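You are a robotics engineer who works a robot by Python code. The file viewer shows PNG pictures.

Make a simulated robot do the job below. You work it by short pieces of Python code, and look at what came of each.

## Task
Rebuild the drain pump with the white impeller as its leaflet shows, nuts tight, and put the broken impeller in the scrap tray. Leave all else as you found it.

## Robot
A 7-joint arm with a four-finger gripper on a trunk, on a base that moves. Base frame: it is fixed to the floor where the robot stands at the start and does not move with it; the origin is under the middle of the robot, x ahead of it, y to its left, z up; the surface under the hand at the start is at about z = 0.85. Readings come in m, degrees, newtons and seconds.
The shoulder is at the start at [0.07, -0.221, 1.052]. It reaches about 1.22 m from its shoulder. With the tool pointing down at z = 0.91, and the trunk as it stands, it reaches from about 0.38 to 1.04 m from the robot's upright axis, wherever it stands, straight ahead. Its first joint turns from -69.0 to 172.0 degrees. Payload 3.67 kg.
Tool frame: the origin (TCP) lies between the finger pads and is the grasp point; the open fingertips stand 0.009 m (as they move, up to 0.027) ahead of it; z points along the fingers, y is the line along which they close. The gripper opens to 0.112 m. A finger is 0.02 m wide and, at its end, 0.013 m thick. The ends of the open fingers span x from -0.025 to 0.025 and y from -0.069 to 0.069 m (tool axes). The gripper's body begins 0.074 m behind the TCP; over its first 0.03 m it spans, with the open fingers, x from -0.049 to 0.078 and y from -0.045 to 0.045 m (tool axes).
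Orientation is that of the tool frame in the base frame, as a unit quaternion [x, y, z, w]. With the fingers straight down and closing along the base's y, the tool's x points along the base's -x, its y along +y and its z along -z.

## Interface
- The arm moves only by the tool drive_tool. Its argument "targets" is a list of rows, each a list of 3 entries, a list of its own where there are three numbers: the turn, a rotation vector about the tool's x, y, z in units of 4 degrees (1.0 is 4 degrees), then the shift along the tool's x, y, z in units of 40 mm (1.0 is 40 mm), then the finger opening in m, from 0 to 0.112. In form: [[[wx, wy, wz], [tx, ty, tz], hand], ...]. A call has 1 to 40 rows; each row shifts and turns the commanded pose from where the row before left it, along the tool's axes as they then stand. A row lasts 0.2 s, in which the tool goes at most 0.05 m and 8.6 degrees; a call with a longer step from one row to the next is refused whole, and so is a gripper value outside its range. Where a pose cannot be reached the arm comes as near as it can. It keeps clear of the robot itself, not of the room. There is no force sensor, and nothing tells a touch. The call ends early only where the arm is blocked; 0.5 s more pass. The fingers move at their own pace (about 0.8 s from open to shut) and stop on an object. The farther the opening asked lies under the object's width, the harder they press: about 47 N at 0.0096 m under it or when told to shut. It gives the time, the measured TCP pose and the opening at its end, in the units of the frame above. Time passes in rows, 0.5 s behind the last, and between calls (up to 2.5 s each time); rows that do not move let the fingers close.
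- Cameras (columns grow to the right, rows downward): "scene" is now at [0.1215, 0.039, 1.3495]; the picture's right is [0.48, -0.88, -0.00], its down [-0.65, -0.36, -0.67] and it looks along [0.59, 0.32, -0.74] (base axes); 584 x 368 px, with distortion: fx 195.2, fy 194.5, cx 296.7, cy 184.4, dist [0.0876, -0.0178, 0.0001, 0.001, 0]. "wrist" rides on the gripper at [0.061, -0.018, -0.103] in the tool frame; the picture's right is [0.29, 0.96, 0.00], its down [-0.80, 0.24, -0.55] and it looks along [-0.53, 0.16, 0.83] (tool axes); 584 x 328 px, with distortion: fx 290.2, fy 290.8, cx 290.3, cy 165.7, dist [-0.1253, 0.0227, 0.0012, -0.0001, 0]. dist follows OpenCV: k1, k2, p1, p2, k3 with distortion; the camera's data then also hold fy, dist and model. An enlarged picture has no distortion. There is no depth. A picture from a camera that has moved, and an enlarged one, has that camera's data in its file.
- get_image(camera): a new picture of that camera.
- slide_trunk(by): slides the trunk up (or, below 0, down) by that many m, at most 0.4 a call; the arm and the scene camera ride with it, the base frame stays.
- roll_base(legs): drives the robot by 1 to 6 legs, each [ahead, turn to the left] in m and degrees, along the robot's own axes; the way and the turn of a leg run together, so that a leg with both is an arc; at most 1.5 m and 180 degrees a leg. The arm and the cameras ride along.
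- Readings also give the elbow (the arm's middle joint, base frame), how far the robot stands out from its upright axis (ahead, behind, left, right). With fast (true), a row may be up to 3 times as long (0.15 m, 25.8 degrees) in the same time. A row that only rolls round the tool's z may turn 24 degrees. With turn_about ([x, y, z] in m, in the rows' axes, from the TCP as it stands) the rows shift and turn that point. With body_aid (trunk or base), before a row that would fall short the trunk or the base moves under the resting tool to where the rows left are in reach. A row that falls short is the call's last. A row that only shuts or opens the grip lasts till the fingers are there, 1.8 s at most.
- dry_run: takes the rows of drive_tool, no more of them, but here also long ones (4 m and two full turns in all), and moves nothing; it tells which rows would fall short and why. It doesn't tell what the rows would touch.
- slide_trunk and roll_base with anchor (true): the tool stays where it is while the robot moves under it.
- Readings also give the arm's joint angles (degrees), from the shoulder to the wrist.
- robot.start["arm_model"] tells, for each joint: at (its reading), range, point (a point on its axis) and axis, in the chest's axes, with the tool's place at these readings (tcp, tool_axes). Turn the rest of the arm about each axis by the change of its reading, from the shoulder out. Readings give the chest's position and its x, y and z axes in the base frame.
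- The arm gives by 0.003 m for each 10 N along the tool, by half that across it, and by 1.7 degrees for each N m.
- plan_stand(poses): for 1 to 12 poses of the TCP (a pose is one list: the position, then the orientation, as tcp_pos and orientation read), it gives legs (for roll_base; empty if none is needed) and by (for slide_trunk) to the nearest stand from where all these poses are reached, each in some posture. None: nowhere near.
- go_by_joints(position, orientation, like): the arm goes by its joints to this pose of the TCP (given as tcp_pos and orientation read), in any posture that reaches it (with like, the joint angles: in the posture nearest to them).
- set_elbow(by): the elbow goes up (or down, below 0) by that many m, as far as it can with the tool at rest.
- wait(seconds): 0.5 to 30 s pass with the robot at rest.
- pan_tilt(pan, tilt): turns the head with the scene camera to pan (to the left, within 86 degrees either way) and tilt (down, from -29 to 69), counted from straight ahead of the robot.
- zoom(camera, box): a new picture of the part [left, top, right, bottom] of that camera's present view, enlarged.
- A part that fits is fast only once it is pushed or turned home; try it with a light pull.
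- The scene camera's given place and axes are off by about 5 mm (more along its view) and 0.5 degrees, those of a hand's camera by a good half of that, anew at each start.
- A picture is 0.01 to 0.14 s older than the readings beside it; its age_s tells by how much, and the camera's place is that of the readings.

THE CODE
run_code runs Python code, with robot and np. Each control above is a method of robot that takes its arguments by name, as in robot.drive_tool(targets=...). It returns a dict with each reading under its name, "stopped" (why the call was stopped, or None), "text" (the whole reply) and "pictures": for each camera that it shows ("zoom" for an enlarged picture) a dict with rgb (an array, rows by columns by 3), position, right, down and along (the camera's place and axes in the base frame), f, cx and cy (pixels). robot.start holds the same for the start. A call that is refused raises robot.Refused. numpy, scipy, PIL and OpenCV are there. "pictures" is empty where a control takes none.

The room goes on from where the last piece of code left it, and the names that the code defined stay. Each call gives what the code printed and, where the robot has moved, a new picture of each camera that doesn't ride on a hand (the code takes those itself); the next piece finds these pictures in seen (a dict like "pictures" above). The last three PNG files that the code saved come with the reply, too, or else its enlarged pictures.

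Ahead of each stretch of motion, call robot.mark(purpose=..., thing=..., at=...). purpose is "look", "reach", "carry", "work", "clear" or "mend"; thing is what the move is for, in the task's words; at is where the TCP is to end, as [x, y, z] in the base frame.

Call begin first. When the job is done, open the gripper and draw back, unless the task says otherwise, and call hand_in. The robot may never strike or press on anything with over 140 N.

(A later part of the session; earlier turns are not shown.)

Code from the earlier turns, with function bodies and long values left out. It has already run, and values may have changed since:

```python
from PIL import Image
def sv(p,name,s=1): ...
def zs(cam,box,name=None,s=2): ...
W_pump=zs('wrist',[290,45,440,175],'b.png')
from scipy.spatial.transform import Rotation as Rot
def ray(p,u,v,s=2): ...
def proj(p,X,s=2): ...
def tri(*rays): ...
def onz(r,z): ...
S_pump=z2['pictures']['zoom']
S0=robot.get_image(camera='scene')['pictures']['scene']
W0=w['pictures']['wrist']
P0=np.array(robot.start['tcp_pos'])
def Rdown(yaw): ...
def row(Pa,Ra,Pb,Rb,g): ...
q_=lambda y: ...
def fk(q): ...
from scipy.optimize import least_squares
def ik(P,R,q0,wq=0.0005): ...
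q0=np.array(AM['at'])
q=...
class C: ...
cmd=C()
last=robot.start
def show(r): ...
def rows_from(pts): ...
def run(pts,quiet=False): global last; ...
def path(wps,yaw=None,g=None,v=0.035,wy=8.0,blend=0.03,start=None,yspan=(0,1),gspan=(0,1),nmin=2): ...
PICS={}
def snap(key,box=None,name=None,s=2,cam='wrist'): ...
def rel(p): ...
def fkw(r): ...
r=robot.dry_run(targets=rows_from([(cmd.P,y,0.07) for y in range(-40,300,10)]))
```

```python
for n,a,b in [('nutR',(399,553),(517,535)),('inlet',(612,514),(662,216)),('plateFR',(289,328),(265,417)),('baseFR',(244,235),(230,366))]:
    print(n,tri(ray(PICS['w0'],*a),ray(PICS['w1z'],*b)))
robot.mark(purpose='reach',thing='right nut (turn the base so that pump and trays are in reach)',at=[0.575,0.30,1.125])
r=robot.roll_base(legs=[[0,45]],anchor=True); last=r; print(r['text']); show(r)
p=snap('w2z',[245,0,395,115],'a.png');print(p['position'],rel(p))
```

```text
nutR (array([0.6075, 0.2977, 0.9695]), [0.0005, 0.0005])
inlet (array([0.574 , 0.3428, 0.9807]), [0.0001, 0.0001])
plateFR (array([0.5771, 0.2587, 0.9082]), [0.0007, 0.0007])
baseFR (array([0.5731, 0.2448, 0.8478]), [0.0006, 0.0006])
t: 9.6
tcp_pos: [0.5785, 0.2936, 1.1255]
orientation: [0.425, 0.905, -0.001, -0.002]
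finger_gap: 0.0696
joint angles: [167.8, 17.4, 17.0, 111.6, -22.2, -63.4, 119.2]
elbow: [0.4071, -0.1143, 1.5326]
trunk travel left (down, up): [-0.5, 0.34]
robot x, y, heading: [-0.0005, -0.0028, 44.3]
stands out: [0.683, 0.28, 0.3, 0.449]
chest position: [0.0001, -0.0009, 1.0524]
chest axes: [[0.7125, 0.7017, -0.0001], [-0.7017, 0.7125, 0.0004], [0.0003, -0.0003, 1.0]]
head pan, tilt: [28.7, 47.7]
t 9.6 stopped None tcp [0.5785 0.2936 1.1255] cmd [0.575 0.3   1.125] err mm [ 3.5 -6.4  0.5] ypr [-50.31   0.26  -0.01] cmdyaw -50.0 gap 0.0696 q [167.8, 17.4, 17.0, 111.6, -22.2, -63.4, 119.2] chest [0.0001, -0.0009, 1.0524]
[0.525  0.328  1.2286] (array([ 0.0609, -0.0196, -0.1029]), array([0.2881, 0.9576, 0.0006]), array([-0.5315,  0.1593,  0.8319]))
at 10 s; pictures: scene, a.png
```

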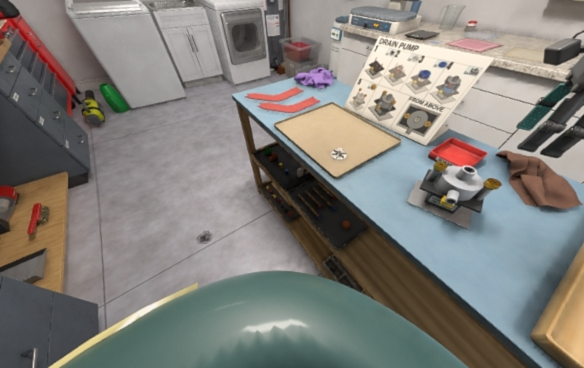

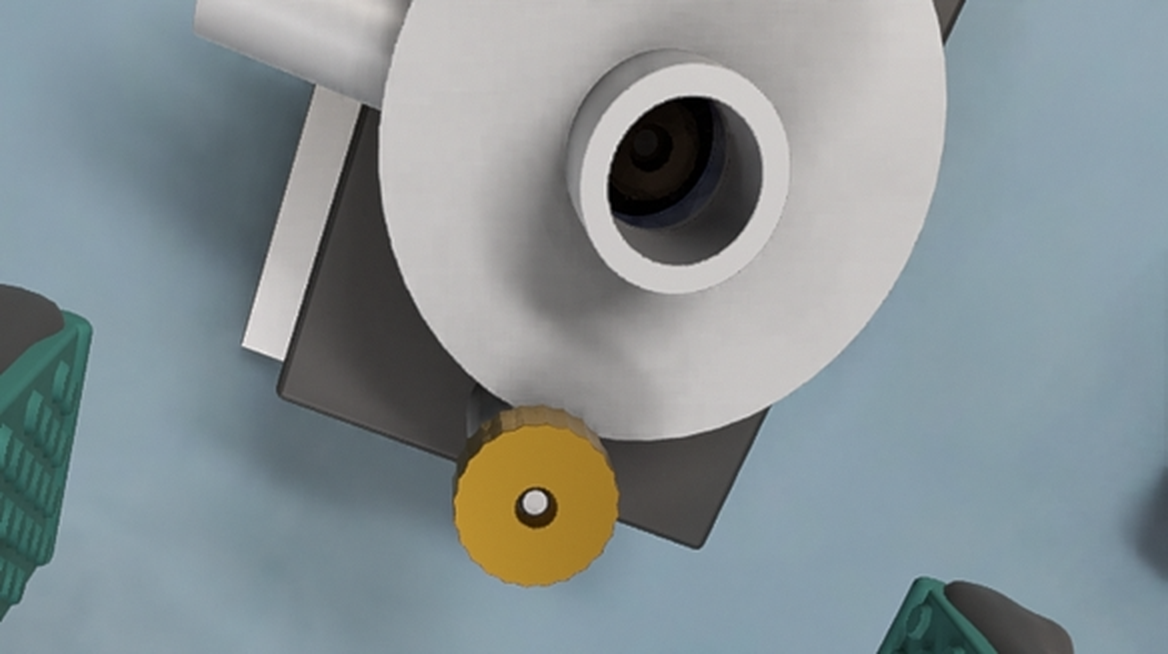

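```python
print(proj(PICS['w2z'],[[0.6075,0.2977,0.9695],[0.574,0.3428,0.9807]]),'seen (536,507),(686,178)')
print(proj(PICS['w1z'],[[0.6075,0.2977,0.9695],[0.574,0.3428,0.9807]]),'seen (517,535),(662,216)')
for k in ('w0','w1z','w2z'):
    p=PICS[k];M=np.array([p['right'],p['down'],p['along']]).T
    print(k,(Rot.from_matrix(M)*Rot.from_matrix(np.array([PICS['w0']['right'],PICS['w0']['down'],PICS['w0']['along']]).T).inv()).as_euler('zyx',degrees=True))
cmd.P=np.array([0.5785,0.2940,1.125]);cmd.yaw=-50.3
r=robot.pan_tilt(pan=-8,tilt=42)
run(path([[0.600,0.299,1.05]],yaw=-92,g=0.045))
print(last['text'])
snap('w3',None,'a.png')
```

```text
[[539.3759 507.8986]
 [688.6829 181.6168]] seen (536,507),(686,178)
[[516.9452 531.9223]
 [662.0873 215.422 ]] seen (517,535),(662,216)
w0 [ 0.  0. -0.]
w1z [-49.9608   0.012    0.1237]
w2z [-50.2358   0.1818  -0.016 ]
t 13.1 stopped None tcp [0.5989 0.2986 1.0505] cmd [0.6   0.299 1.05 ] err mm [-1.1 -0.4  0.5] ypr [-91.78   0.41  -0.07] cmdyaw -92.0 gap 0.0453 q [164.3, 7.1, 6.8, 113.7, -10.6, -52.2, 147.7] chest [-0.0001, -0.0006, 1.0526]
t: 13.1
tcp_pos: [0.5989, 0.2986, 1.0505]
orientation: [0.718, 0.696, -0.003, -0.002]
finger_gap: 0.0453
joint angles: [164.3, 7.1, 6.8, 113.7, -10.6, -52.2, 147.7]
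elbow: [0.3716, -0.0272, 1.5429]
joints allow a turn about the tool's z of: [50.0, -360.0]
trunk travel left (down, up): [-0.5, 0.34]
robot x, y, heading: [-0.0005, -0.0028, 44.2]
stands out: [0.699, 0.28, 0.3, 0.348]
chest position: [-0.0001, -0.0006, 1.0526]
chest axes: [[0.7127, 0.7015, -0.0001], [-0.7015, 0.7127, 0.0001], [0.0001, 0.0, 1.0]]
head pan, tilt: [-7.9, 42.0]
at 13 s; pictures: scene, a.png
```

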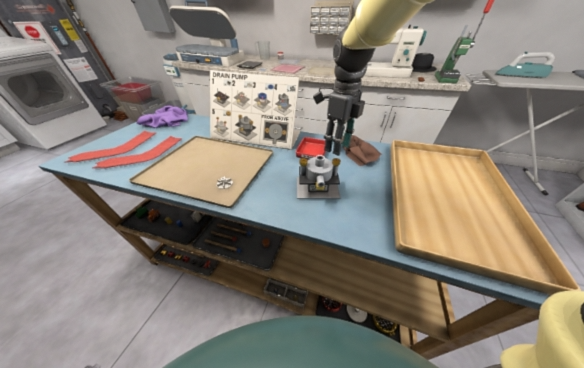

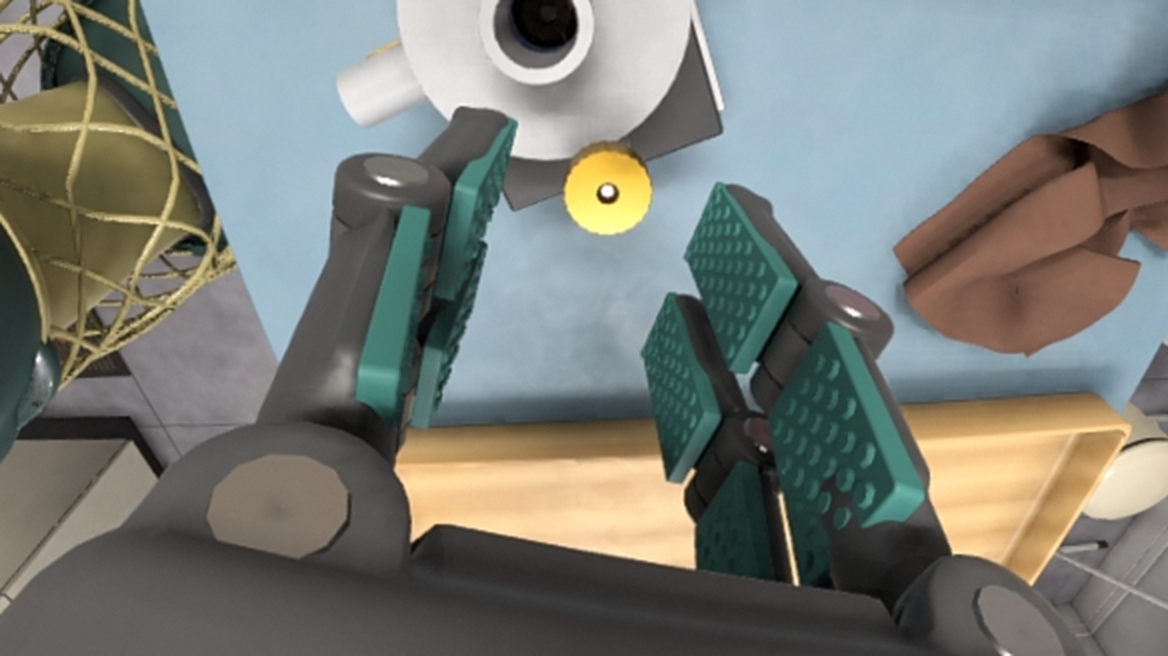

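```python
snap('w3z',[225,0,375,125],'a.png')
snap('w3f',[300,80,430,250],'b.png')
snap('s3',[295,120,365,200],'c.png',cam='scene')
print(rel(PICS['w3']),PICS['w3']['position'])
```

```text
(array([ 0.0605, -0.0187, -0.103 ]), array([ 0.2881,  0.9576, -0.0011]), array([-0.531 ,  0.1607,  0.832 ])) [0.5828 0.3598 1.1535]
at 13 s; pictures: a.png, b.png, c.png
```

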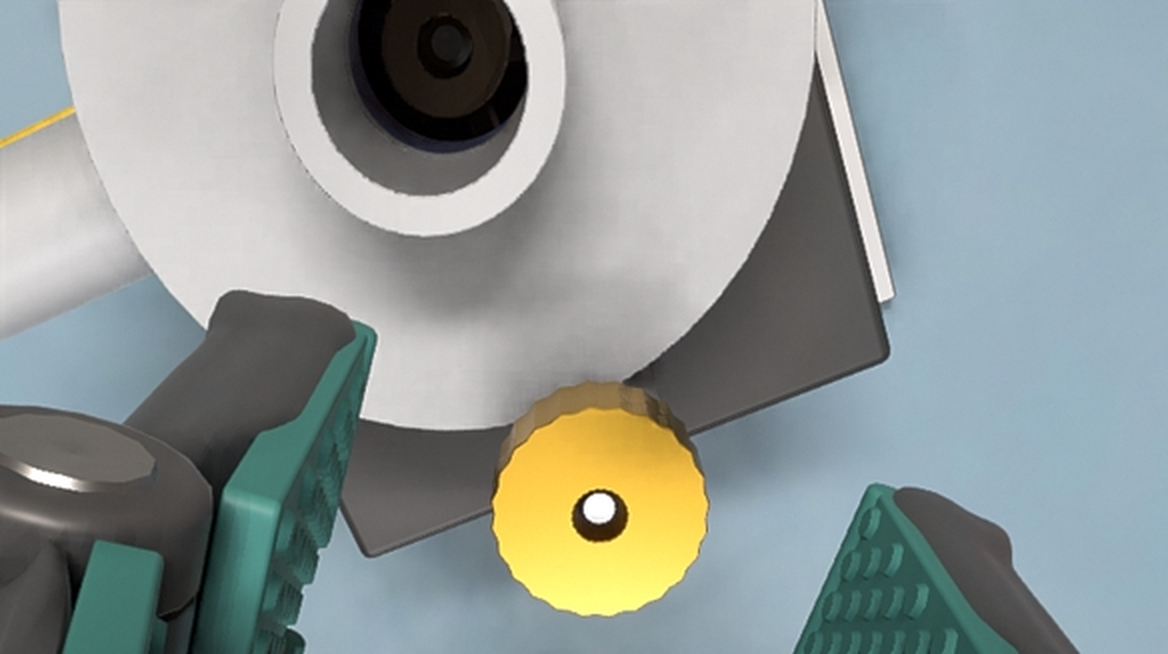

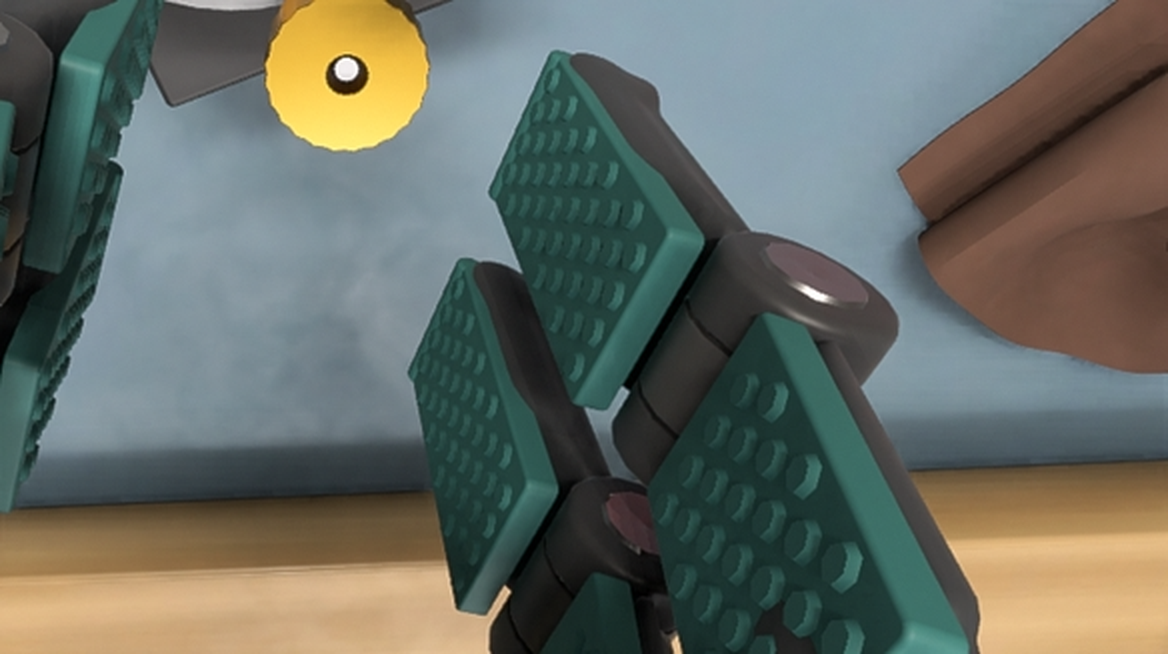

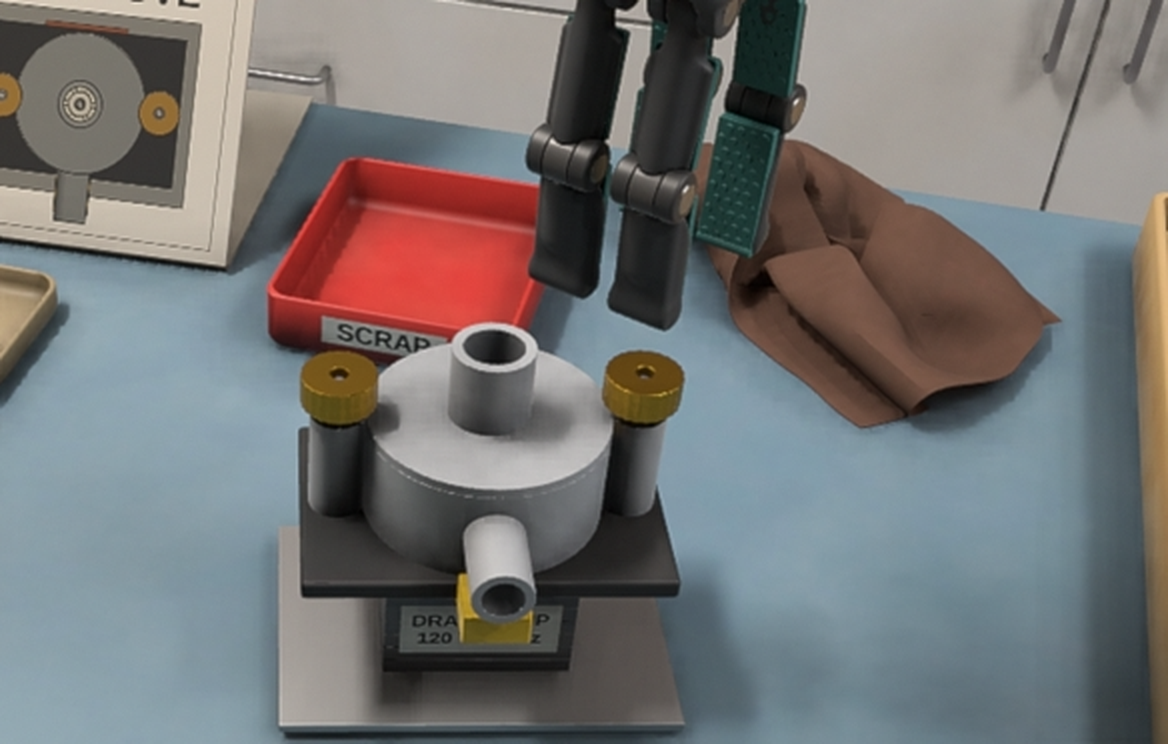

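```python
from scipy.ndimage import map_coordinates, gaussian_filter
from PIL import ImageDraw
def rays(p,uv,s=2):
    return np.array([ray(p,u,v,s)[1] for u,v in uv])
def fitcirc(p,X,r,win=8,ang=None,draw=None,iters=3,fixr=False,sign=0):
    """fit a horizontal circle at height X[2] to picture edges; returns centre, radius, rms(px@2x), centre pixel"""
    img=gaussian_filter(p['rgb'].astype(float),(0.6,0.6,0)); X=np.array(X,float); H,Wd=img.shape[:2]
    for it in range(iters):
        a=np.radians(np.arange(0,360,3.0)) if ang is None else np.radians(np.concatenate([np.arange(x,y,3.0) for x,y in ang]))
        c=np.c_[np.cos(a),np.sin(a),0*a]
        u=proj(p,X+r*c,1); u2=proj(p,X+r*1.02*c,1); n=u2-u; n/=np.linalg.norm(n,axis=1)[:,None]
        wv=win/2/(1 if it==0 else 1.8); t=np.arange(-wv,wv+.01,0.1); E=[]
        for ui,ni in zip(u,n):
            pts=ui+t[:,None]*ni
            if pts.min()<1 or pts[:,0].max()>Wd-2 or pts[:,1].max()>H-2: continue
            v=np.array([map_coordinates(img[:,:,k],[pts[:,1],pts[:,0]],order=1) for k in range(3)])
            gr=np.gradient(gaussian_filter(v,(0,4),mode='nearest'),axis=1)
            gm=np.linalg.norm(gr,axis=0) if sign==0 else np.maximum(0,sign*gr.sum(0)); j=gm.argmax()
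            if 1<j<len(t)-2 and gm[j]>0.25: E.append(pts[j])
        E=np.array(E); D=rays(p,E,1); o=np.array(p['position']); Q=o+D*((X[2]-o[2])/D[:,2])[:,None]
        sc=np.linalg.norm(X-o)/p['f']
        if fixr:
            sol=least_squares(lambda x:(np.hypot(Q[:,0]-x[0],Q[:,1]-x[1])-r)/sc,[X[0],X[1]],loss='cauchy',f_scale=0.4,x_scale=1e-3); X[:2]=sol.x
        else:
            sol=least_squares(lambda x:(np.hypot(Q[:,0]-x[0],Q[:,1]-x[1])-x[2])/sc,[X[0],X[1],r],loss='cauchy',f_scale=0.4,x_scale=1e-3); X[:2]=sol.x[:2]; r=sol.x[2]
    if draw is not None: draw.append((X.copy(),r,E))
    return X,r,round(float(np.median(np.abs(sol.fun))),2),len(E),proj(p,X)[0]
def overlay(p,name,circs=(),pts=(),s=2):
    im=Image.fromarray(p['rgb']).resize((p['rgb'].shape[1]*s,p['rgb'].shape[0]*s),Image.LANCZOS); d=ImageDraw.Draw(im)
    a=np.radians(np.arange(0,360,6.))
    for c in circs:
        X,r=c[0],c[1]
        for u,v in proj(p,np.array(X)+r*np.c_[np.cos(a),np.sin(a),0*a],s): d.ellipse([u-1,v-1,u+1,v+1],fill=(255,0,0))
        u,v=proj(p,X,s)[0]; d.line([u-5,v,u+5,v],fill=(255,0,255));d.line([u,v-5,u,v+5],fill=(255,0,255))
    for X in pts:
        u,v=proj(p,X,s)[0]; d.line([u-6,v,u+6,v],fill=(0,255,0));d.line([u,v-6,u,v+6],fill=(0,255,0))
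    im.save(name)
PICS['s0']=dict(S_pump)
OBS=[]
for k,n,uv,z,r in [('w0','nutR',(399,548),0.9695,0.014),('w0','nutL',(816,430),0.9695,0.014),('w0','inlet',(612,514),0.981,0.015),('w1z','nutR',(517,534),0.9695,0.014),('w1z','inlet',(662,216),0.981,0.015),('w2z','nutR',(536,507),0.9695,0.014),('w2z','inlet',(686,178),0.981,0.015),('w3z','nutR',(600,513),0.9695,0.014),('w3z','inlet',(420,75),0.981,0.015)]:
    res=fitcirc(PICS[k],onz(ray(PICS[k],*uv),z),r,win=16); print(k,n,res); OBS.append((k,n,res[4],0.7))
```

```text
w0 nutR (array([0.6074, 0.298 , 0.9695]), np.float64(0.01409158415113879), 0.28, 120, array([398.9164, 554.7698]))
w0 nutL (array([0.5412, 0.3877, 0.9695]), np.float64(0.014068161427619397), 0.15, 120, array([814.874 , 430.7429]))
w0 inlet (array([0.5743, 0.3428, 0.981 ]), np.float64(0.011265625684225638), 0.06, 120, array([611.5775, 515.7266]))
w1z nutR (array([0.6082, 0.2973, 0.9695]), np.float64(0.014212553225201903), 0.25, 120, array([517.2954, 536.2467]))
w1z inlet (array([0.5745, 0.3424, 0.981 ]), np.float64(0.015474068853231217), 0.11, 120, array([661.6493, 220.2362]))
w2z nutR (array([0.6072, 0.2972, 0.9695]), np.float64(0.014183383969624236), 0.26, 120, array([536.0184, 508.25  ]))
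w2z inlet (array([0.5737, 0.3421, 0.981 ]), np.float64(0.015431123792433126), 0.08, 120, array([683.9744, 182.4418]))
w3z nutR (array([0.6078, 0.2963, 0.9695]), np.float64(0.0143237300344103), 0.38, 120, array([599.6406, 515.9739]))
w3z inlet (array([0.5739, 0.3419, 0.981 ]), np.float64(0.01562256729637968), 0.13, 77, array([419.9316,  78.9073]))
at 13 s; pictures: none, as the robot has not moved
```

```python
def camR(p): return Rot.from_matrix(np.array([p['right'],p['down'],p['along']]).T)
def corr(p,d,e=None):
    """picture with corrected mount d=(dx,dy,dz in camera axes, rotvec in camera axes); e: per-picture error in base axes"""
    R=camR(p); pos=np.array(p['position'])+R.apply(d[:3]); R2=R*Rot.from_rotvec(d[3:])
    if e is not None: pos=pos+e[:3]; R2=Rot.from_rotvec(e[3:])*R2
    M=R2.as_matrix(); q=dict(p); q.update(position=pos,right=M[:,0],down=M[:,1],along=M[:,2]); return q
CIRC=[] # key,point name,radius name,edge px(1x)
def addc(k,n,rn,X,r,p=None,**kw):
    dr=[];res=fitcirc(p or PICS[k],X,r,draw=dr,**kw); CIRC.append((k,n,rn,dr[0][2])); return res
for k,n,rn,uv,z,r in [('w0','nutR','nut',(399,554),0.9695,0.014),('w0','nutL','nut',(816,430),0.9695,0.014),('w0','inlet','in_i',(612,514),0.981,0.0112),('w0','inlet','in_o',(612,514),0.981,0.0154),('w1z','nutR','nut',(517,536),0.9695,0.0142),('w1z','inlet','in_o',(662,220),0.981,0.0154),('w1z','inlet','in_i',(662,220),0.981,0.0113),('w2z','nutR','nut',(536,508),0.9695,0.0142),('w2z','inlet','in_o',(684,182),0.981,0.0154),('w2z','inlet','in_i',(684,182),0.981,0.0113),('w3z','nutR','nut',(600,516),0.9695,0.0143),('w3z','inlet','in_o',(420,79),0.981,0.0156),('w3z','inlet','in_i',(420,79),0.981,0.0114)]:
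    print(k,n,addc(k,n,rn,onz(ray(PICS[k],*uv),z),r,win=6))
PT=[('w0','plateFR',(288,327)),('w0','baseFR',(244,235)),('w0','plateFL',(767,168)),('w0','baseFL',(722,66)),
    ('w1z','plateFR',(264,418)),('w1z','baseFR',(229,367)),('w1z','plateBR',(683,571)),
    ('w2z','plateFR',(278,395)),('w2z','baseFR',(242,347)),('w2z','plateBR',(701,548)),
    ('w3z','plateFR',(368,558)),('w3z','plateBR',(890,358))]
# fingertip corners in the tool frame (full wrist pictures, 2x)
PICS['w0f']=dict(W0,tcp=P0,quat=np.array(robot.start['orientation']))
CT=np.array([0.0608,-0.0186,-0.1037]); RT=Rot.from_quat(PICS['w1']['quat']).inv()*camR(PICS['w1'])
RTs=[Rot.from_quat(PICS[k]['quat']).inv()*camR(PICS[k]) for k in ('w0','w1','w2z','w3')]; RT=Rot.concatenate(RTs).mean(); print(RT.as_matrix().T)
def toolcam(p,d=np.zeros(6)):
    M=RT.as_matrix(); q=dict(p); q.update(position=CT,right=M[:,0],down=M[:,1],along=M[:,2]); return corr(q,d)
def ony(r,y):
    o,d=r; return o+d*(y-o[1])/d[1]
for k,g,pts in [('w0f',0.1116,[(876,257),(829,329),(808,365),(770,424),(333,95),(326,193),(320,238)]),('w1',0.0696,[(772,203),(734,273),(718,311),(685,371),(458,107),(433,234)]),('w3',0.0453,[(718,182),(684,256),(669,292),(641,354),(516,120)])]:
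    for uv in pts: print(k,uv,ony(ray(toolcam(PICS[k]),*uv),g/2 if uv[0]>600 else -g/2))
```

```text
w0 nutR (array([0.6074, 0.298 , 0.9695]), np.float64(0.01409381420775695), 0.28, 120, array([398.8264, 554.7762]))
w0 nutL (array([0.5412, 0.3877, 0.9695]), np.float64(0.014068993110830152), 0.15, 120, array([814.8745, 430.7331]))
w0 inlet (array([0.5743, 0.3428, 0.981 ]), np.float64(0.011263666943686367), 0.07, 120, array([611.5911, 515.7347]))
w0 inlet (array([0.5742, 0.3427, 0.981 ]), np.float64(0.015287998212152352), 0.13, 120, array([611.4004, 515.3315]))
w1z nutR (array([0.6082, 0.2973, 0.9695]), np.float64(0.014207616174018946), 0.25, 120, array([517.2685, 536.2851]))
w1z inlet (array([0.5745, 0.3424, 0.981 ]), np.float64(0.015475485060291122), 0.11, 120, array([661.6505, 220.2324]))
w1z inlet (array([0.5746, 0.3425, 0.981 ]), np.float64(0.01142880406240087), 0.11, 120, array([662.2311, 220.4723]))
w2z nutR (array([0.6072, 0.2972, 0.9695]), np.float64(0.014174857667329793), 0.26, 120, array([535.9712, 508.2889]))
w2z inlet (array([0.5737, 0.3422, 0.981 ]), np.float64(0.015430918611948216), 0.07, 120, array([684.0039, 182.4384]))
w2z inlet (array([0.5737, 0.3422, 0.981 ]), np.float64(0.011405796318625724), 0.06, 120, array([684.5173, 182.6826]))
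w3z nutR (array([0.6078, 0.2963, 0.9695]), np.float64(0.014327602782700148), 0.41, 120, array([599.6265, 516.0231]))
w3z inlet (array([0.5739, 0.3419, 0.981 ]), np.float64(0.01562165331040405), 0.11, 77, array([419.9385,  78.9332]))
w3z inlet (array([0.5738, 0.342 , 0.981 ]), np.float64(0.011625355565321899), 0.1, 83, array([419.1823,  77.7423]))
[[ 0.2879  0.9577  0.0005]
 [-0.7968  0.2398 -0.5545]
 [-0.5312  0.1593  0.8322]]
w0f (876, 257) [0.0287 0.0558 0.0031]
w0f (829, 329) [0.0091 0.0558 0.0041]
w0f (808, 365) [-0.0012  0.0558  0.0036]
w0f (770, 424) [-0.0207  0.0558  0.0037]
w0f (333, 95) [ 0.0288 -0.0558  0.0032]
w0f (326, 193) [ 0.0092 -0.0558  0.0039]
w0f (320, 238) [-0.0002 -0.0558  0.0023]
w1 (772, 203) [0.029  0.0348 0.0162]
w1 (734, 273) [0.0097 0.0348 0.0182]
w1 (718, 311) [-0.0005  0.0348  0.0167]
w1 (685, 371) [-0.0211  0.0348  0.0184]
w1 (458, 107) [ 0.0297 -0.0348  0.0143]
w1 (433, 234) [ 0.0018 -0.0348  0.0127]
w3 (718, 182) [0.0287 0.0226 0.02  ]
w3 (684, 256) [0.009  0.0226 0.0213]
w3 (669, 292) [-0.0011  0.0226  0.0208]
w3 (641, 354) [-0.0212  0.0226  0.0214]
w3 (516, 120) [ 0.0333 -0.0226  0.003 ]
at 13 s; pictures: none, as the robot has not moved
```

```python
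FT=[('w0f',0.1116,0,[((876,257),1,1),((829,329),2,1),((808,365),-2,1),((770,424),-1,1),((333,95),1,-1),((326,193),2,-1)]),
    ('w1',0.0696,1,[((772,203),1,1),((734,273),2,1),((718,311),-2,1),((685,371),-1,1),((458,107),1,-1)]),
    ('w3',0.0453,2,[((718,182),1,1),((684,256),2,1),((669,292),-2,1),((641,354),-1,1),((516,120),1,-1)])]
GRP={'w0':'0','w0f':'0','w1':'1','w1z':'1','w2z':'2','w3':'3','w3z':'3'}
def BA(PTS,RAD,verbose=True,useFT=True,sp=0.0003,sr=0.05):
    names=list(PTS); rn=list(RAD); gs=sorted({GRP.get(c[0],c[0]) for c in CIRC+PT})
    x0=np.r_[np.zeros(6),np.concatenate([PTS[n] for n in names]),[RAD[n] for n in rn],np.zeros(6*len(gs)),[0.0085,0.022,0.026,0.0]]
    # edge points -> camera-frame unit rays once
    EC=[]
    for k,n,r_,E in CIRC:
        p=PICS[k];E=E[::max(1,len(E)//30)];EC.append(camR(p).inv().apply(rays(p,E,1)))
    def un(x):
        i=6;P={n:x[i+3*j:i+3*j+3] for j,n in enumerate(names)};i+=3*len(names)
        Rr={n:x[i+j] for j,n in enumerate(rn)};i+=len(rn)
        e={g:x[i+6*j:i+6*j+6] for j,g in enumerate(gs)};i+=6*len(gs)
        return x[:6],P,Rr,e,x[i:]
    def f(x):
        d,P,Rr,e,tz=un(x); out=[d[:3]/0.004,d[3:]/np.radians(0.35)]
        for g in gs: out+= [e[g][:3]/sp,e[g][3:]/np.radians(sr)]
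        cache={}
        def pc(k):
            if k not in cache: cache[k]=corr(PICS[k],d,e[GRP.get(k,k)])
            return cache[k]
        for (k,n,r_,E),D in zip(CIRC,EC):
            p=pc(k);D=D@np.array([p['right'],p['down'],p['along']]);o=p['position'];X=P[n];Q=o+D*((X[2]-o[2])/D[:,2])[:,None]
            out.append((np.hypot(Q[:,0]-X[0],Q[:,1]-X[1])-Rr[r_])/(np.linalg.norm(X-o)/p['f'])/0.8)
        for k,n,uv in PT: out.append((proj(pc(k),P[n])[0]-uv)/2.0)
        if useFT:
            out.append([(tz[0]-0.0085)/0.0005,tz[3]/0.0007])
            for k,g,i,L in FT:
                p=toolcam(PICS[k],d)
                for uv,a,b in L: out.append((proj(p,[np.sign(a)*(0.025 if abs(a)==1 else 0.005),b*(g/2+tz[3]),tz[i]])[0]-uv)/3.0)
        return np.concatenate(out)
    s=least_squares(f,x0,x_scale=1e-3,loss='soft_l1'); d,P,Rr,e,tz=un(s.x)
    cov=np.linalg.inv(s.jac.T@s.jac); sd=un(np.sqrt(np.diag(cov)))
    if verbose:
        print('cost',s.cost,'n',len(s.fun));print('d tool axes mm',RT.apply(d[:3])*1000,'sd',sd[0][:3]*1000,'rot deg',np.degrees(d[3:]),np.degrees(sd[0][3:]))
        for n in names: print(n,P[n],sd[1][n])
        print({n:round(Rr[n],5) for n in rn},tz)
        for g in gs: print(g,(e[g][:3]*1000).round(2),np.degrees(e[g][3:]).round(3))
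    return d,P,Rr
PTS=dict(nutR=[0.6075,0.2975,0.97],nutL=[0.541,0.388,0.97],inlet=[0.574,0.3425,0.981],plateFR=[0.577,0.259,0.908],baseFR=[0.573,0.245,0.848],plateBR=[0.64,0.31,0.908])
PT=[x for x in PT if x[1] in PTS]
RAD=dict(nut=0.014,in_o=0.015,in_i=0.011)
DW,PP,RR=BA(PTS,RAD)
_=BA(PTS,RAD,useFT=False)
```

```text
cost 30.925271070928343 n 495
d tool axes mm [-3.2873  0.3198  3.8062] sd [0.4088 0.5036 1.0213] rot deg [-0.0605 -0.0996 -0.2122] [0.137  0.1327 0.1878]
nutR [0.6069 0.2953 0.974 ] [0.0004 0.0004 0.0011]
nutL [0.5423 0.3829 0.9729] [0.0009 0.0014 0.0026]
inlet [0.5743 0.3389 0.985 ] [0.0005 0.0004 0.0011]
plateFR [0.5777 0.2566 0.9137] [0.0005 0.0006 0.0019]
baseFR [0.5736 0.2432 0.8552] [0.0007 0.0007 0.0026]
plateBR [0.6522 0.3127 0.9149] [0.0011 0.0007 0.0032]
{'nut': np.float64(0.01373), 'in_o': np.float64(0.01494), 'in_i': np.float64(0.01106)} [0.0085 0.0226 0.0258 0.0006]
0 [-0.01  0.12  0.08] [ 0.017 -0.019  0.024]
1 [-0.38 -0.11 -0.23] [-0.009  0.057 -0.018]
2 [0.04 0.18 0.14] [ 0.013 -0.008 -0.009]
3 [ 0.29 -0.19 -0.02] [-0.004 -0.013  0.017]
Traceback (most recent call last):
  File "code15", line 46, in <module>
    _=BA(PTS,RAD,useFT=False)
  File "code15", line 35, in BA
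    cov=np.linalg.inv(s.jac.T@s.jac); sd=un(np.sqrt(np.diag(cov)))
numpy.linalg.LinAlgError: Singular matrix
at 13 s; pictures: none, as the robot has not moved
```

```python
W=lambda k:corr(PICS[k],DW)
cx,cy=PP['inlet'][:2]
def zfit(p,uv,XY):
    o,d=ray(p,*uv); t=((np.array(XY)-o[:2])@d[:2])/(d[:2]@d[:2]); return o+d*t
# scene camera mount from pump points
SO=[('s0','nutR',(665,267)),('s0','nutL',(356,293)),('s0','inlet',(511,251)),('s0','plateFR',(720,483)),('s0','baseFR',(743,622)),('s3','nutR',(645,372)),('s3','nutL',(339,374)),('s3','inlet',(494,346)),('s3','plateFR',(680,583)),('s3','baseFR',(684,723))]
s=least_squares(lambda d:np.r_[d[:3]/0.007,d[3:]/np.radians(0.6),np.concatenate([(proj(corr(PICS[k],d),PP[n])[0]-uv)/2.5 for k,n,uv in SO])],np.zeros(6),x_scale=1e-3); DS=s.x;print(DS[:3]*1000,np.degrees(DS[3:]),s.fun.round(1))
S=lambda k:corr(PICS[k],DS)
p=S('s3'); o=p['position']; 
def front(XY,r):
    u=o[:2]-np.array(XY); return np.array(XY)+u/np.linalg.norm(u)*r
print('nut top front',zfit(p,(645,395),front(PP['nutR'][:2],0.0137)),'nut bottom',zfit(p,(642,424),front(PP['nutR'][:2],0.0137)))
print('inlet top front',zfit(p,(494,371),front((cx,cy),0.015)),'inlet foot',zfit(p,(490,434),front((cx,cy),0.015)))
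for k,ang in [('w0',None),('w1z',None),('w3z',None)]:
    for z in (0.955,0.96,0.965):
        print(k,z,fitcirc(W(k),[cx,cy,z],0.045,win=14)[:4])
overlay(p,'a.png',[(PP['nutR'],0.0137),(PP['nutR']-[0,0,0.013],0.0137),(PP['inlet'],0.015),([cx,cy,0.96],0.045),([cx,cy,0.914],0.045)])
```

```text
[-0.4711  9.7555  2.4914] [-0.2375  0.1692  0.109 ] [-0.1  1.4  0.4 -0.4  0.3  0.2  0.5  0.1 -0.4  0.4 -0.4  0.5  0.6 -0.6  0.2 -1.6 -0.   0.  -0.5  0.   0.   0.2 -0.   1.3 -0.  -0.3]
nut top front [0.5947 0.2888 0.9738] nut bottom [0.595  0.2882 0.9614]
inlet top front [0.5614 0.3311 0.9851] inlet foot [0.5618 0.3304 0.9582]
w0 0.955 (array([0.575 , 0.3393, 0.955 ]), np.float64(0.0448121104347217), 0.11, 120)
w0 0.96 (array([0.573 , 0.3371, 0.96  ]), np.float64(0.04414325785611404), 0.11, 120)
w0 0.965 (array([0.5709, 0.3349, 0.965 ]), np.float64(0.043472284556747155), 0.12, 120)
w1z 0.955 (array([0.5753, 0.3391, 0.955 ]), np.float64(0.045044204099707594), 0.11, 83)
w1z 0.96 (array([0.5743, 0.3389, 0.96  ]), np.float64(0.04421120712544769), 0.11, 83)
w1z 0.965 (array([0.5734, 0.3388, 0.965 ]), np.float64(0.04338115441890961), 0.11, 83)
w3z 0.955 (array([0.5739, 0.3389, 0.955 ]), np.float64(0.04513251805451874), 0.19, 58)
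w3z 0.96 (array([0.5741, 0.3394, 0.96  ]), np.float64(0.043971413728120114), 0.16, 58)
w3z 0.965 (array([0.5752, 0.3383, 0.965 ]), np.float64(0.04379175139433801), 2.22, 30)
at 13 s; pictures: a.png
```

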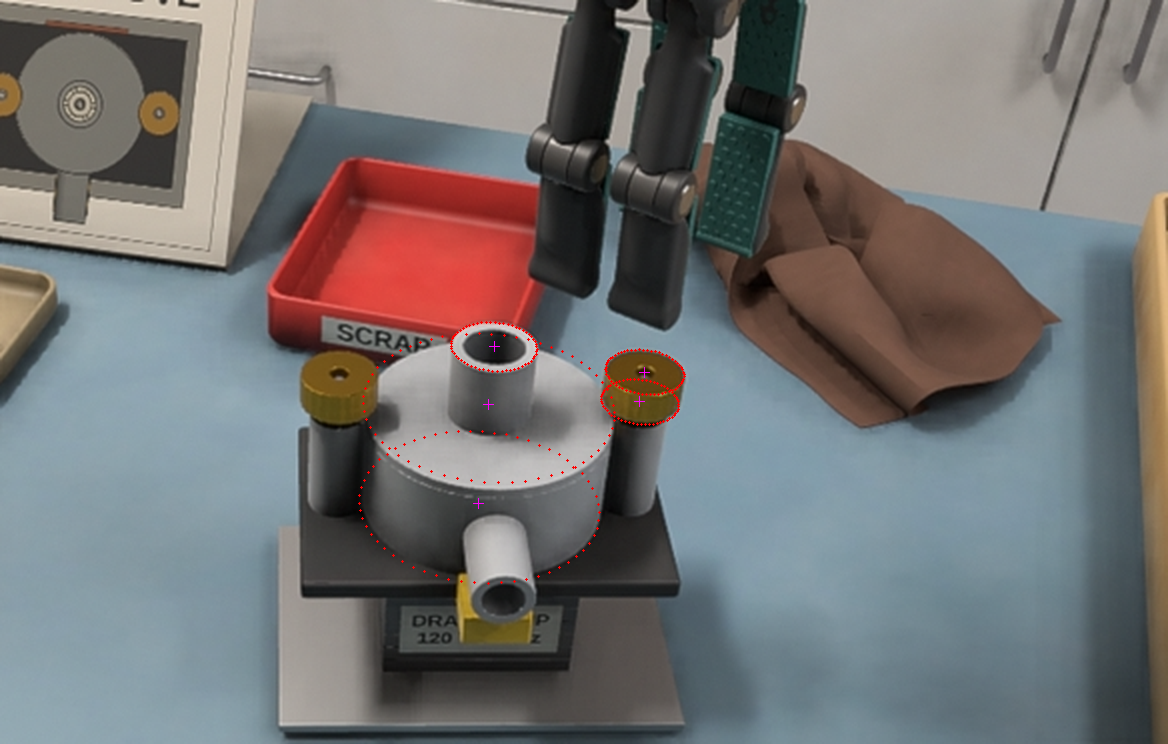

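```python
def toolpose(p):
    R=camR(p)*RT.inv(); return np.array(p['position'])-R.apply(CT),R
def tp(p):
    P,R=toolpose(p); e=(R*Rot.from_quat([0,1,0,0]).inv()); z=R.apply([0,0,1]); x=R.apply([-1,0,0])
    return P,round(float(np.degrees(np.arctan2(x[1],x[0]))),2),np.degrees(z[:2]).round(2)
for k in ('w0','w1','w2z','w3'): print(k,tp(PICS[k]),PICS[k]['tcp'],PICS[k]['cmdP'])
def rows_from(pts,tilt=None):
    rows=[];Pa,ya=cmd.P,cmd.yaw
    for i,(P,y,g) in enumerate(pts):
        P=np.array(P,float); wv=np.array([0.,0.,-(y-ya)])
        if tilt is not None: wv=wv+Rdown((ya+y)/2).inv().apply(tilt)/len(pts)
        rows.append([list(map(float,wv/4)),list(map(float,Rdown(ya).inv().apply(P-Pa)/0.04)),float(g)]);Pa,ya=P,y
    return rows
def run(pts,quiet=False,tilt=None):
    global last
    for i in range(0,len(pts),40):
        ch=pts[i:i+40]
        r=robot.drive_tool(targets=rows_from(ch,tilt if i==0 else None)); last=r
        cmd.P=np.array(ch[-1][0],float);cmd.yaw=float(ch[-1][1]);cmd.g=ch[-1][2]
        if not quiet: show(r)
        if r['stopped'] or 'short' in r['text']:
            print('!!!',r['text']); raise RuntimeError('stopped')
    return r
def show(r):
    R=Rot.from_quat(r['orientation']); z=R.apply([0,0,1]); x=R.apply([-1,0,0]); yw=np.degrees(np.arctan2(x[1],x[0]))
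    print('t',r['t'],'stop',r['stopped'],'tcp',np.array(r['tcp_pos']),'err mm',((np.array(r['tcp_pos'])-cmd.P)*1000).round(1),'yaw',round(cmd.yaw,1),'yawerr',round((yw-cmd.yaw+180)%360-180,2),'tilt',np.degrees(z[:2]).round(2),'gap',r['finger_gap'],'q',r['joint angles'],'chestz',r['chest position'][2])
P,R=toolpose(PICS['w3']); z=R.apply([0,0,1]); tilt=np.degrees(np.cross(z,[0,0,-1])); print('tilt fix',tilt)
cmd.P=P.copy()
N=PP['nutR'].copy()
run(path([[N[0],N[1],1.02],[N[0],N[1],0.9905]],yaw=-108,g=0.038,v=0.02,blend=0.02,yspan=(0,0.6),gspan=(0,0.6)),tilt=tilt)
p=snap('w4',None,'a.png');print(tp(p)); p=snap('w4z',[235,100,365,230],'b.png'); snap('s4',[295,120,365,200],'c.png',cam='scene');
```

```text
w0 (array([0.4942, 0.2097, 1.1896]), -0.06, array([-0.03, -0.05])) [0.4952 0.2116 1.1891] [0.4952 0.2116 1.1891]
w1 (array([0.5754, 0.2982, 1.1257]), -50.02, array([-0.07,  0.11])) [0.5752 0.2982 1.1247] [0.575 0.3   1.125]
w2z (array([0.5777, 0.2931, 1.1247]), -50.3, array([-0.24, -0.03])) [0.5785 0.2936 1.1255] [0.575 0.3   1.125]
w3 (array([0.5989, 0.2983, 1.0498]), -91.77, array([-0.31, -0.07])) [0.5989 0.2986 1.0505] [0.6   0.299 1.05 ]
tilt fix [ 0.0668 -0.3137  0.    ]
t 14.7 stop None tcp [0.6074 0.2955 0.99  ] err mm [ 0.5  0.2 -0.5] yaw -108.0 yawerr -0.23 tilt [-0.09 -0.07] gap 0.0391 q [160.5, -2.1, -0.8, 116.1, 3.4, -44.5, 150.2] chestz 1.0519
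(array([0.6076, 0.2943, 0.9898]), -108.21, array([0.  , 0.04]))
at 15 s; pictures: scene, a.png, b.png, c.png
```

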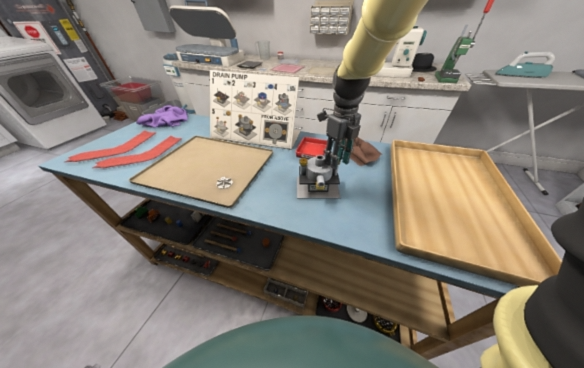

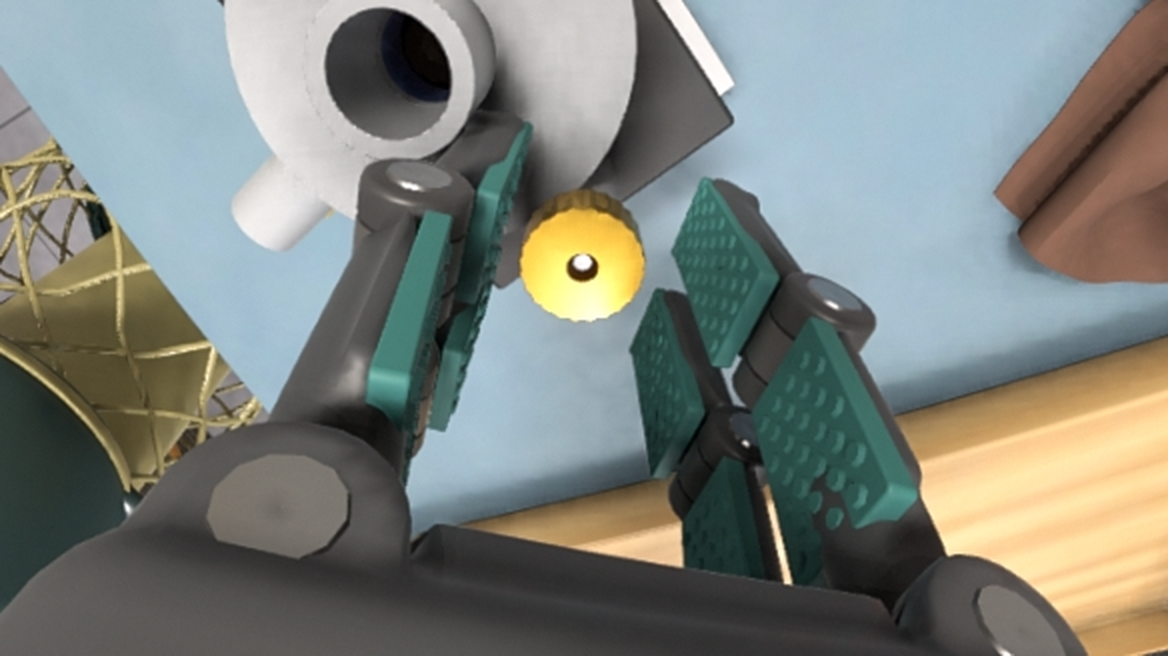

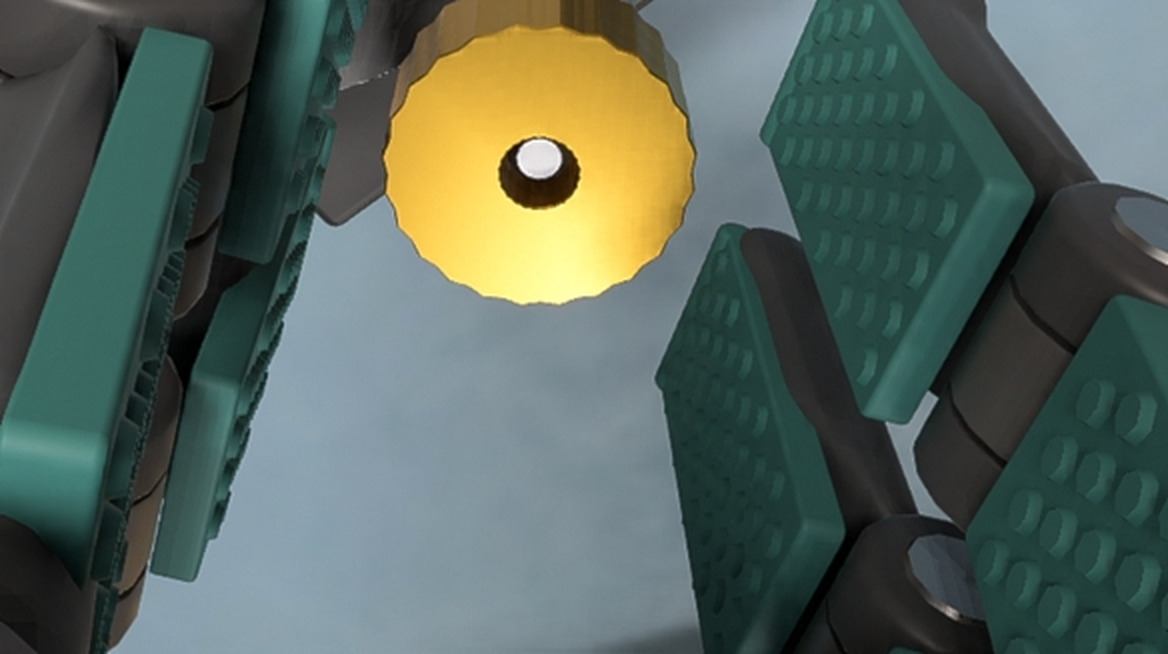

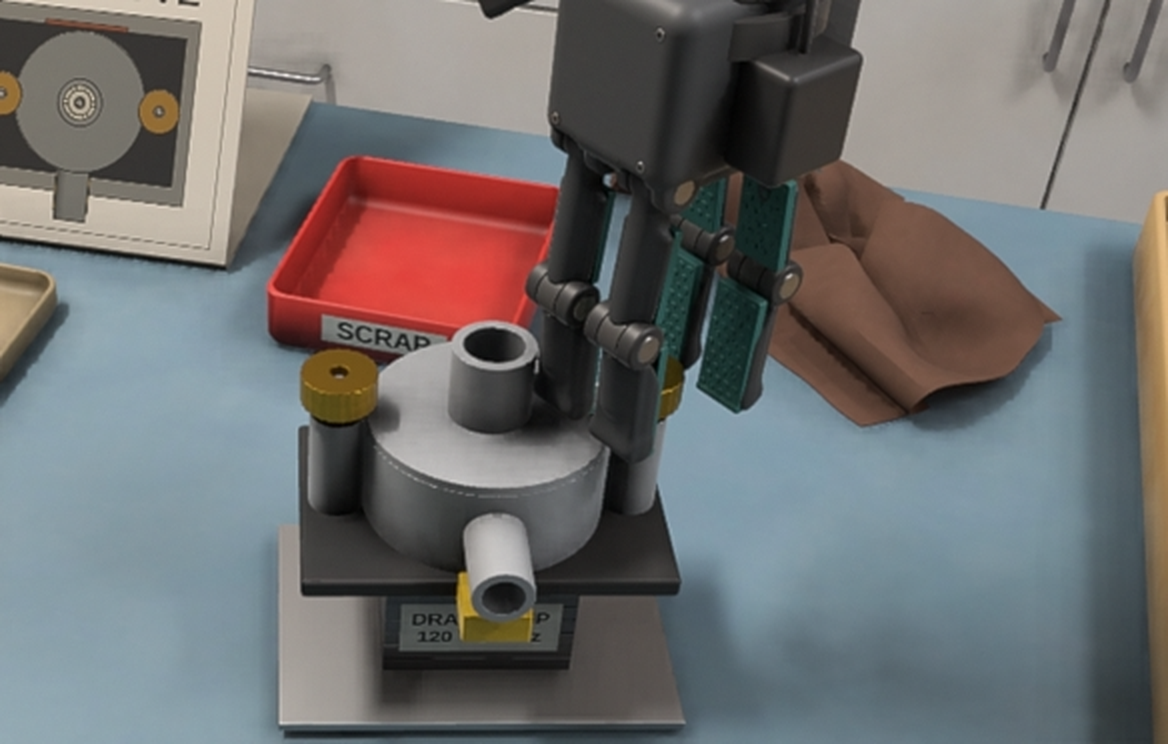

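```python
def intool(p,X):
    P,R=toolpose(p); return R.inv().apply(np.array(X)-P)
for z in (0.972,0.974,0.976):
    res=fitcirc(W('w4z'),[N[0],N[1],z],0.0137,win=30); print(res,intool(PICS['w4z'],res[0]))
print(fitcirc(W('w4'),PP['inlet'],0.011,win=8))
for pr in (1,):
    print(robot.dry_run(targets=rows_from([(cmd.P,y,0.02) for y in range(-98,250,10)]))['text'])
print(last['text'])
```

```text
(array([0.6067, 0.2935, 0.972 ]), np.float64(0.014008307095445573), 0.61, 120, array([539.0501, 173.1805])) [-0.001  -0.0006  0.0178]
(array([0.6067, 0.2946, 0.974 ]), np.float64(0.01377051965587253), 0.62, 120, array([539.0495, 173.1834])) [-0.     -0.0009  0.0158]
(array([0.6067, 0.2956, 0.976 ]), np.float64(0.01353172833814904), 0.6, 120, array([539.0434, 173.1659])) [ 0.001  -0.0012  0.0138]
(array([0.5738, 0.3387, 0.985 ]), np.float64(0.01114664243111424), 0.1, 120, array([387.2642,  76.251 ]))
every row is in reach
t: 14.7
tcp_pos: [0.6074, 0.2955, 0.99]
orientation: [0.81, 0.586, -0.001, 0.0]
finger_gap: 0.0391
joint angles: [160.5, -2.1, -0.8, 116.1, 3.4, -44.5, 150.2]
elbow: [0.3405, 0.0504, 1.5295]
joints allow a turn about the tool's z of: [40.0, -360.0]
trunk travel left (down, up): [-0.5, 0.34]
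robot x, y, heading: [-0.0005, -0.0028, 44.2]
stands out: [0.709, 0.28, 0.3, 0.3]
chest position: [-0.0001, -0.0005, 1.0519]
chest axes: [[0.7127, 0.7015, -0.0002], [-0.7015, 0.7127, 0.0], [0.0001, 0.0001, 1.0]]
head pan, tilt: [-7.9, 42.0]
at 15 s; pictures: scene
```

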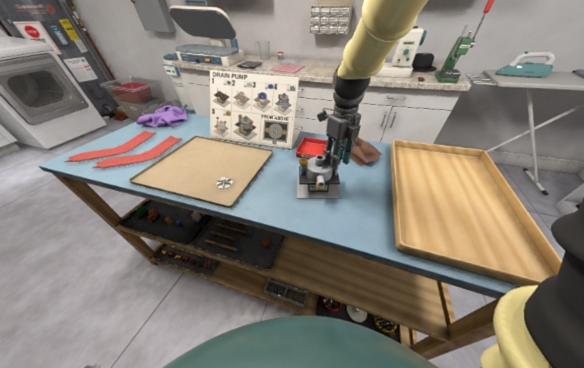

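```python
def twist(dyaw,dz=0.,g=None,step=20.,ramp=3,dxy=(0,0),start=None):
    Ps,ys,gs=start if start else (cmd.P,cmd.yaw,cmd.g); g=gs if g is None else g
    for n in range(1,200):
        k=np.arange(n)+0.5; sp=np.minimum(1,np.minimum(k,n-k)/min(ramp,n/2)+0.1); u=np.cumsum(sp)/sp.sum()
        if np.diff(np.r_[0,u]).max()*abs(dyaw)<=step: break
    return [(Ps+np.array([dxy[0],dxy[1],dz])*a,ys+dyaw*a,g) for a in u]
def end(pts): return (np.array(pts[-1][0]),pts[-1][1],pts[-1][2])
robot.mark(purpose='work',thing='right nut (unscrew)',at=[0.607,0.295,0.992])
run([(cmd.P,cmd.yaw,0.012)])
p=snap('g1',[235,85,365,215],'a.png');print(tp(p))
run(twist(170,0.001,step=18))
p=snap('w5',None,'b.png');print(tp(p)); p=snap('w5z',[235,85,365,215],'c.png')
```

```text
t 15.2 stop None tcp [0.6069 0.2957 0.9898] err mm [ 0.   0.4 -0.7] yaw -108.0 yawerr -0.07 tilt [-0.19 -0.13] gap 0.0249 q [160.4, -2.1, -0.8, 116.1, 3.4, -44.6, 150.2] chestz 1.0519
(array([0.6071, 0.2945, 0.9897]), -108.17, array([-0.06,  0.03]))
t 18.0 stop None tcp [0.6076 0.2958 0.9905] err mm [ 0.7  0.5 -1. ] yaw 62.0 yawerr -0.15 tilt [ 0.12 -0.2 ] gap 0.0249 q [151.1, 33.6, 29.3, 116.1, -49.1, -61.2, 26.9] chestz 1.0527
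(array([0.6067, 0.2954, 0.9893]), 61.94, array([ 0.08, -0.35]))
at 18 s; pictures: scene, a.png, b.png, c.png
```

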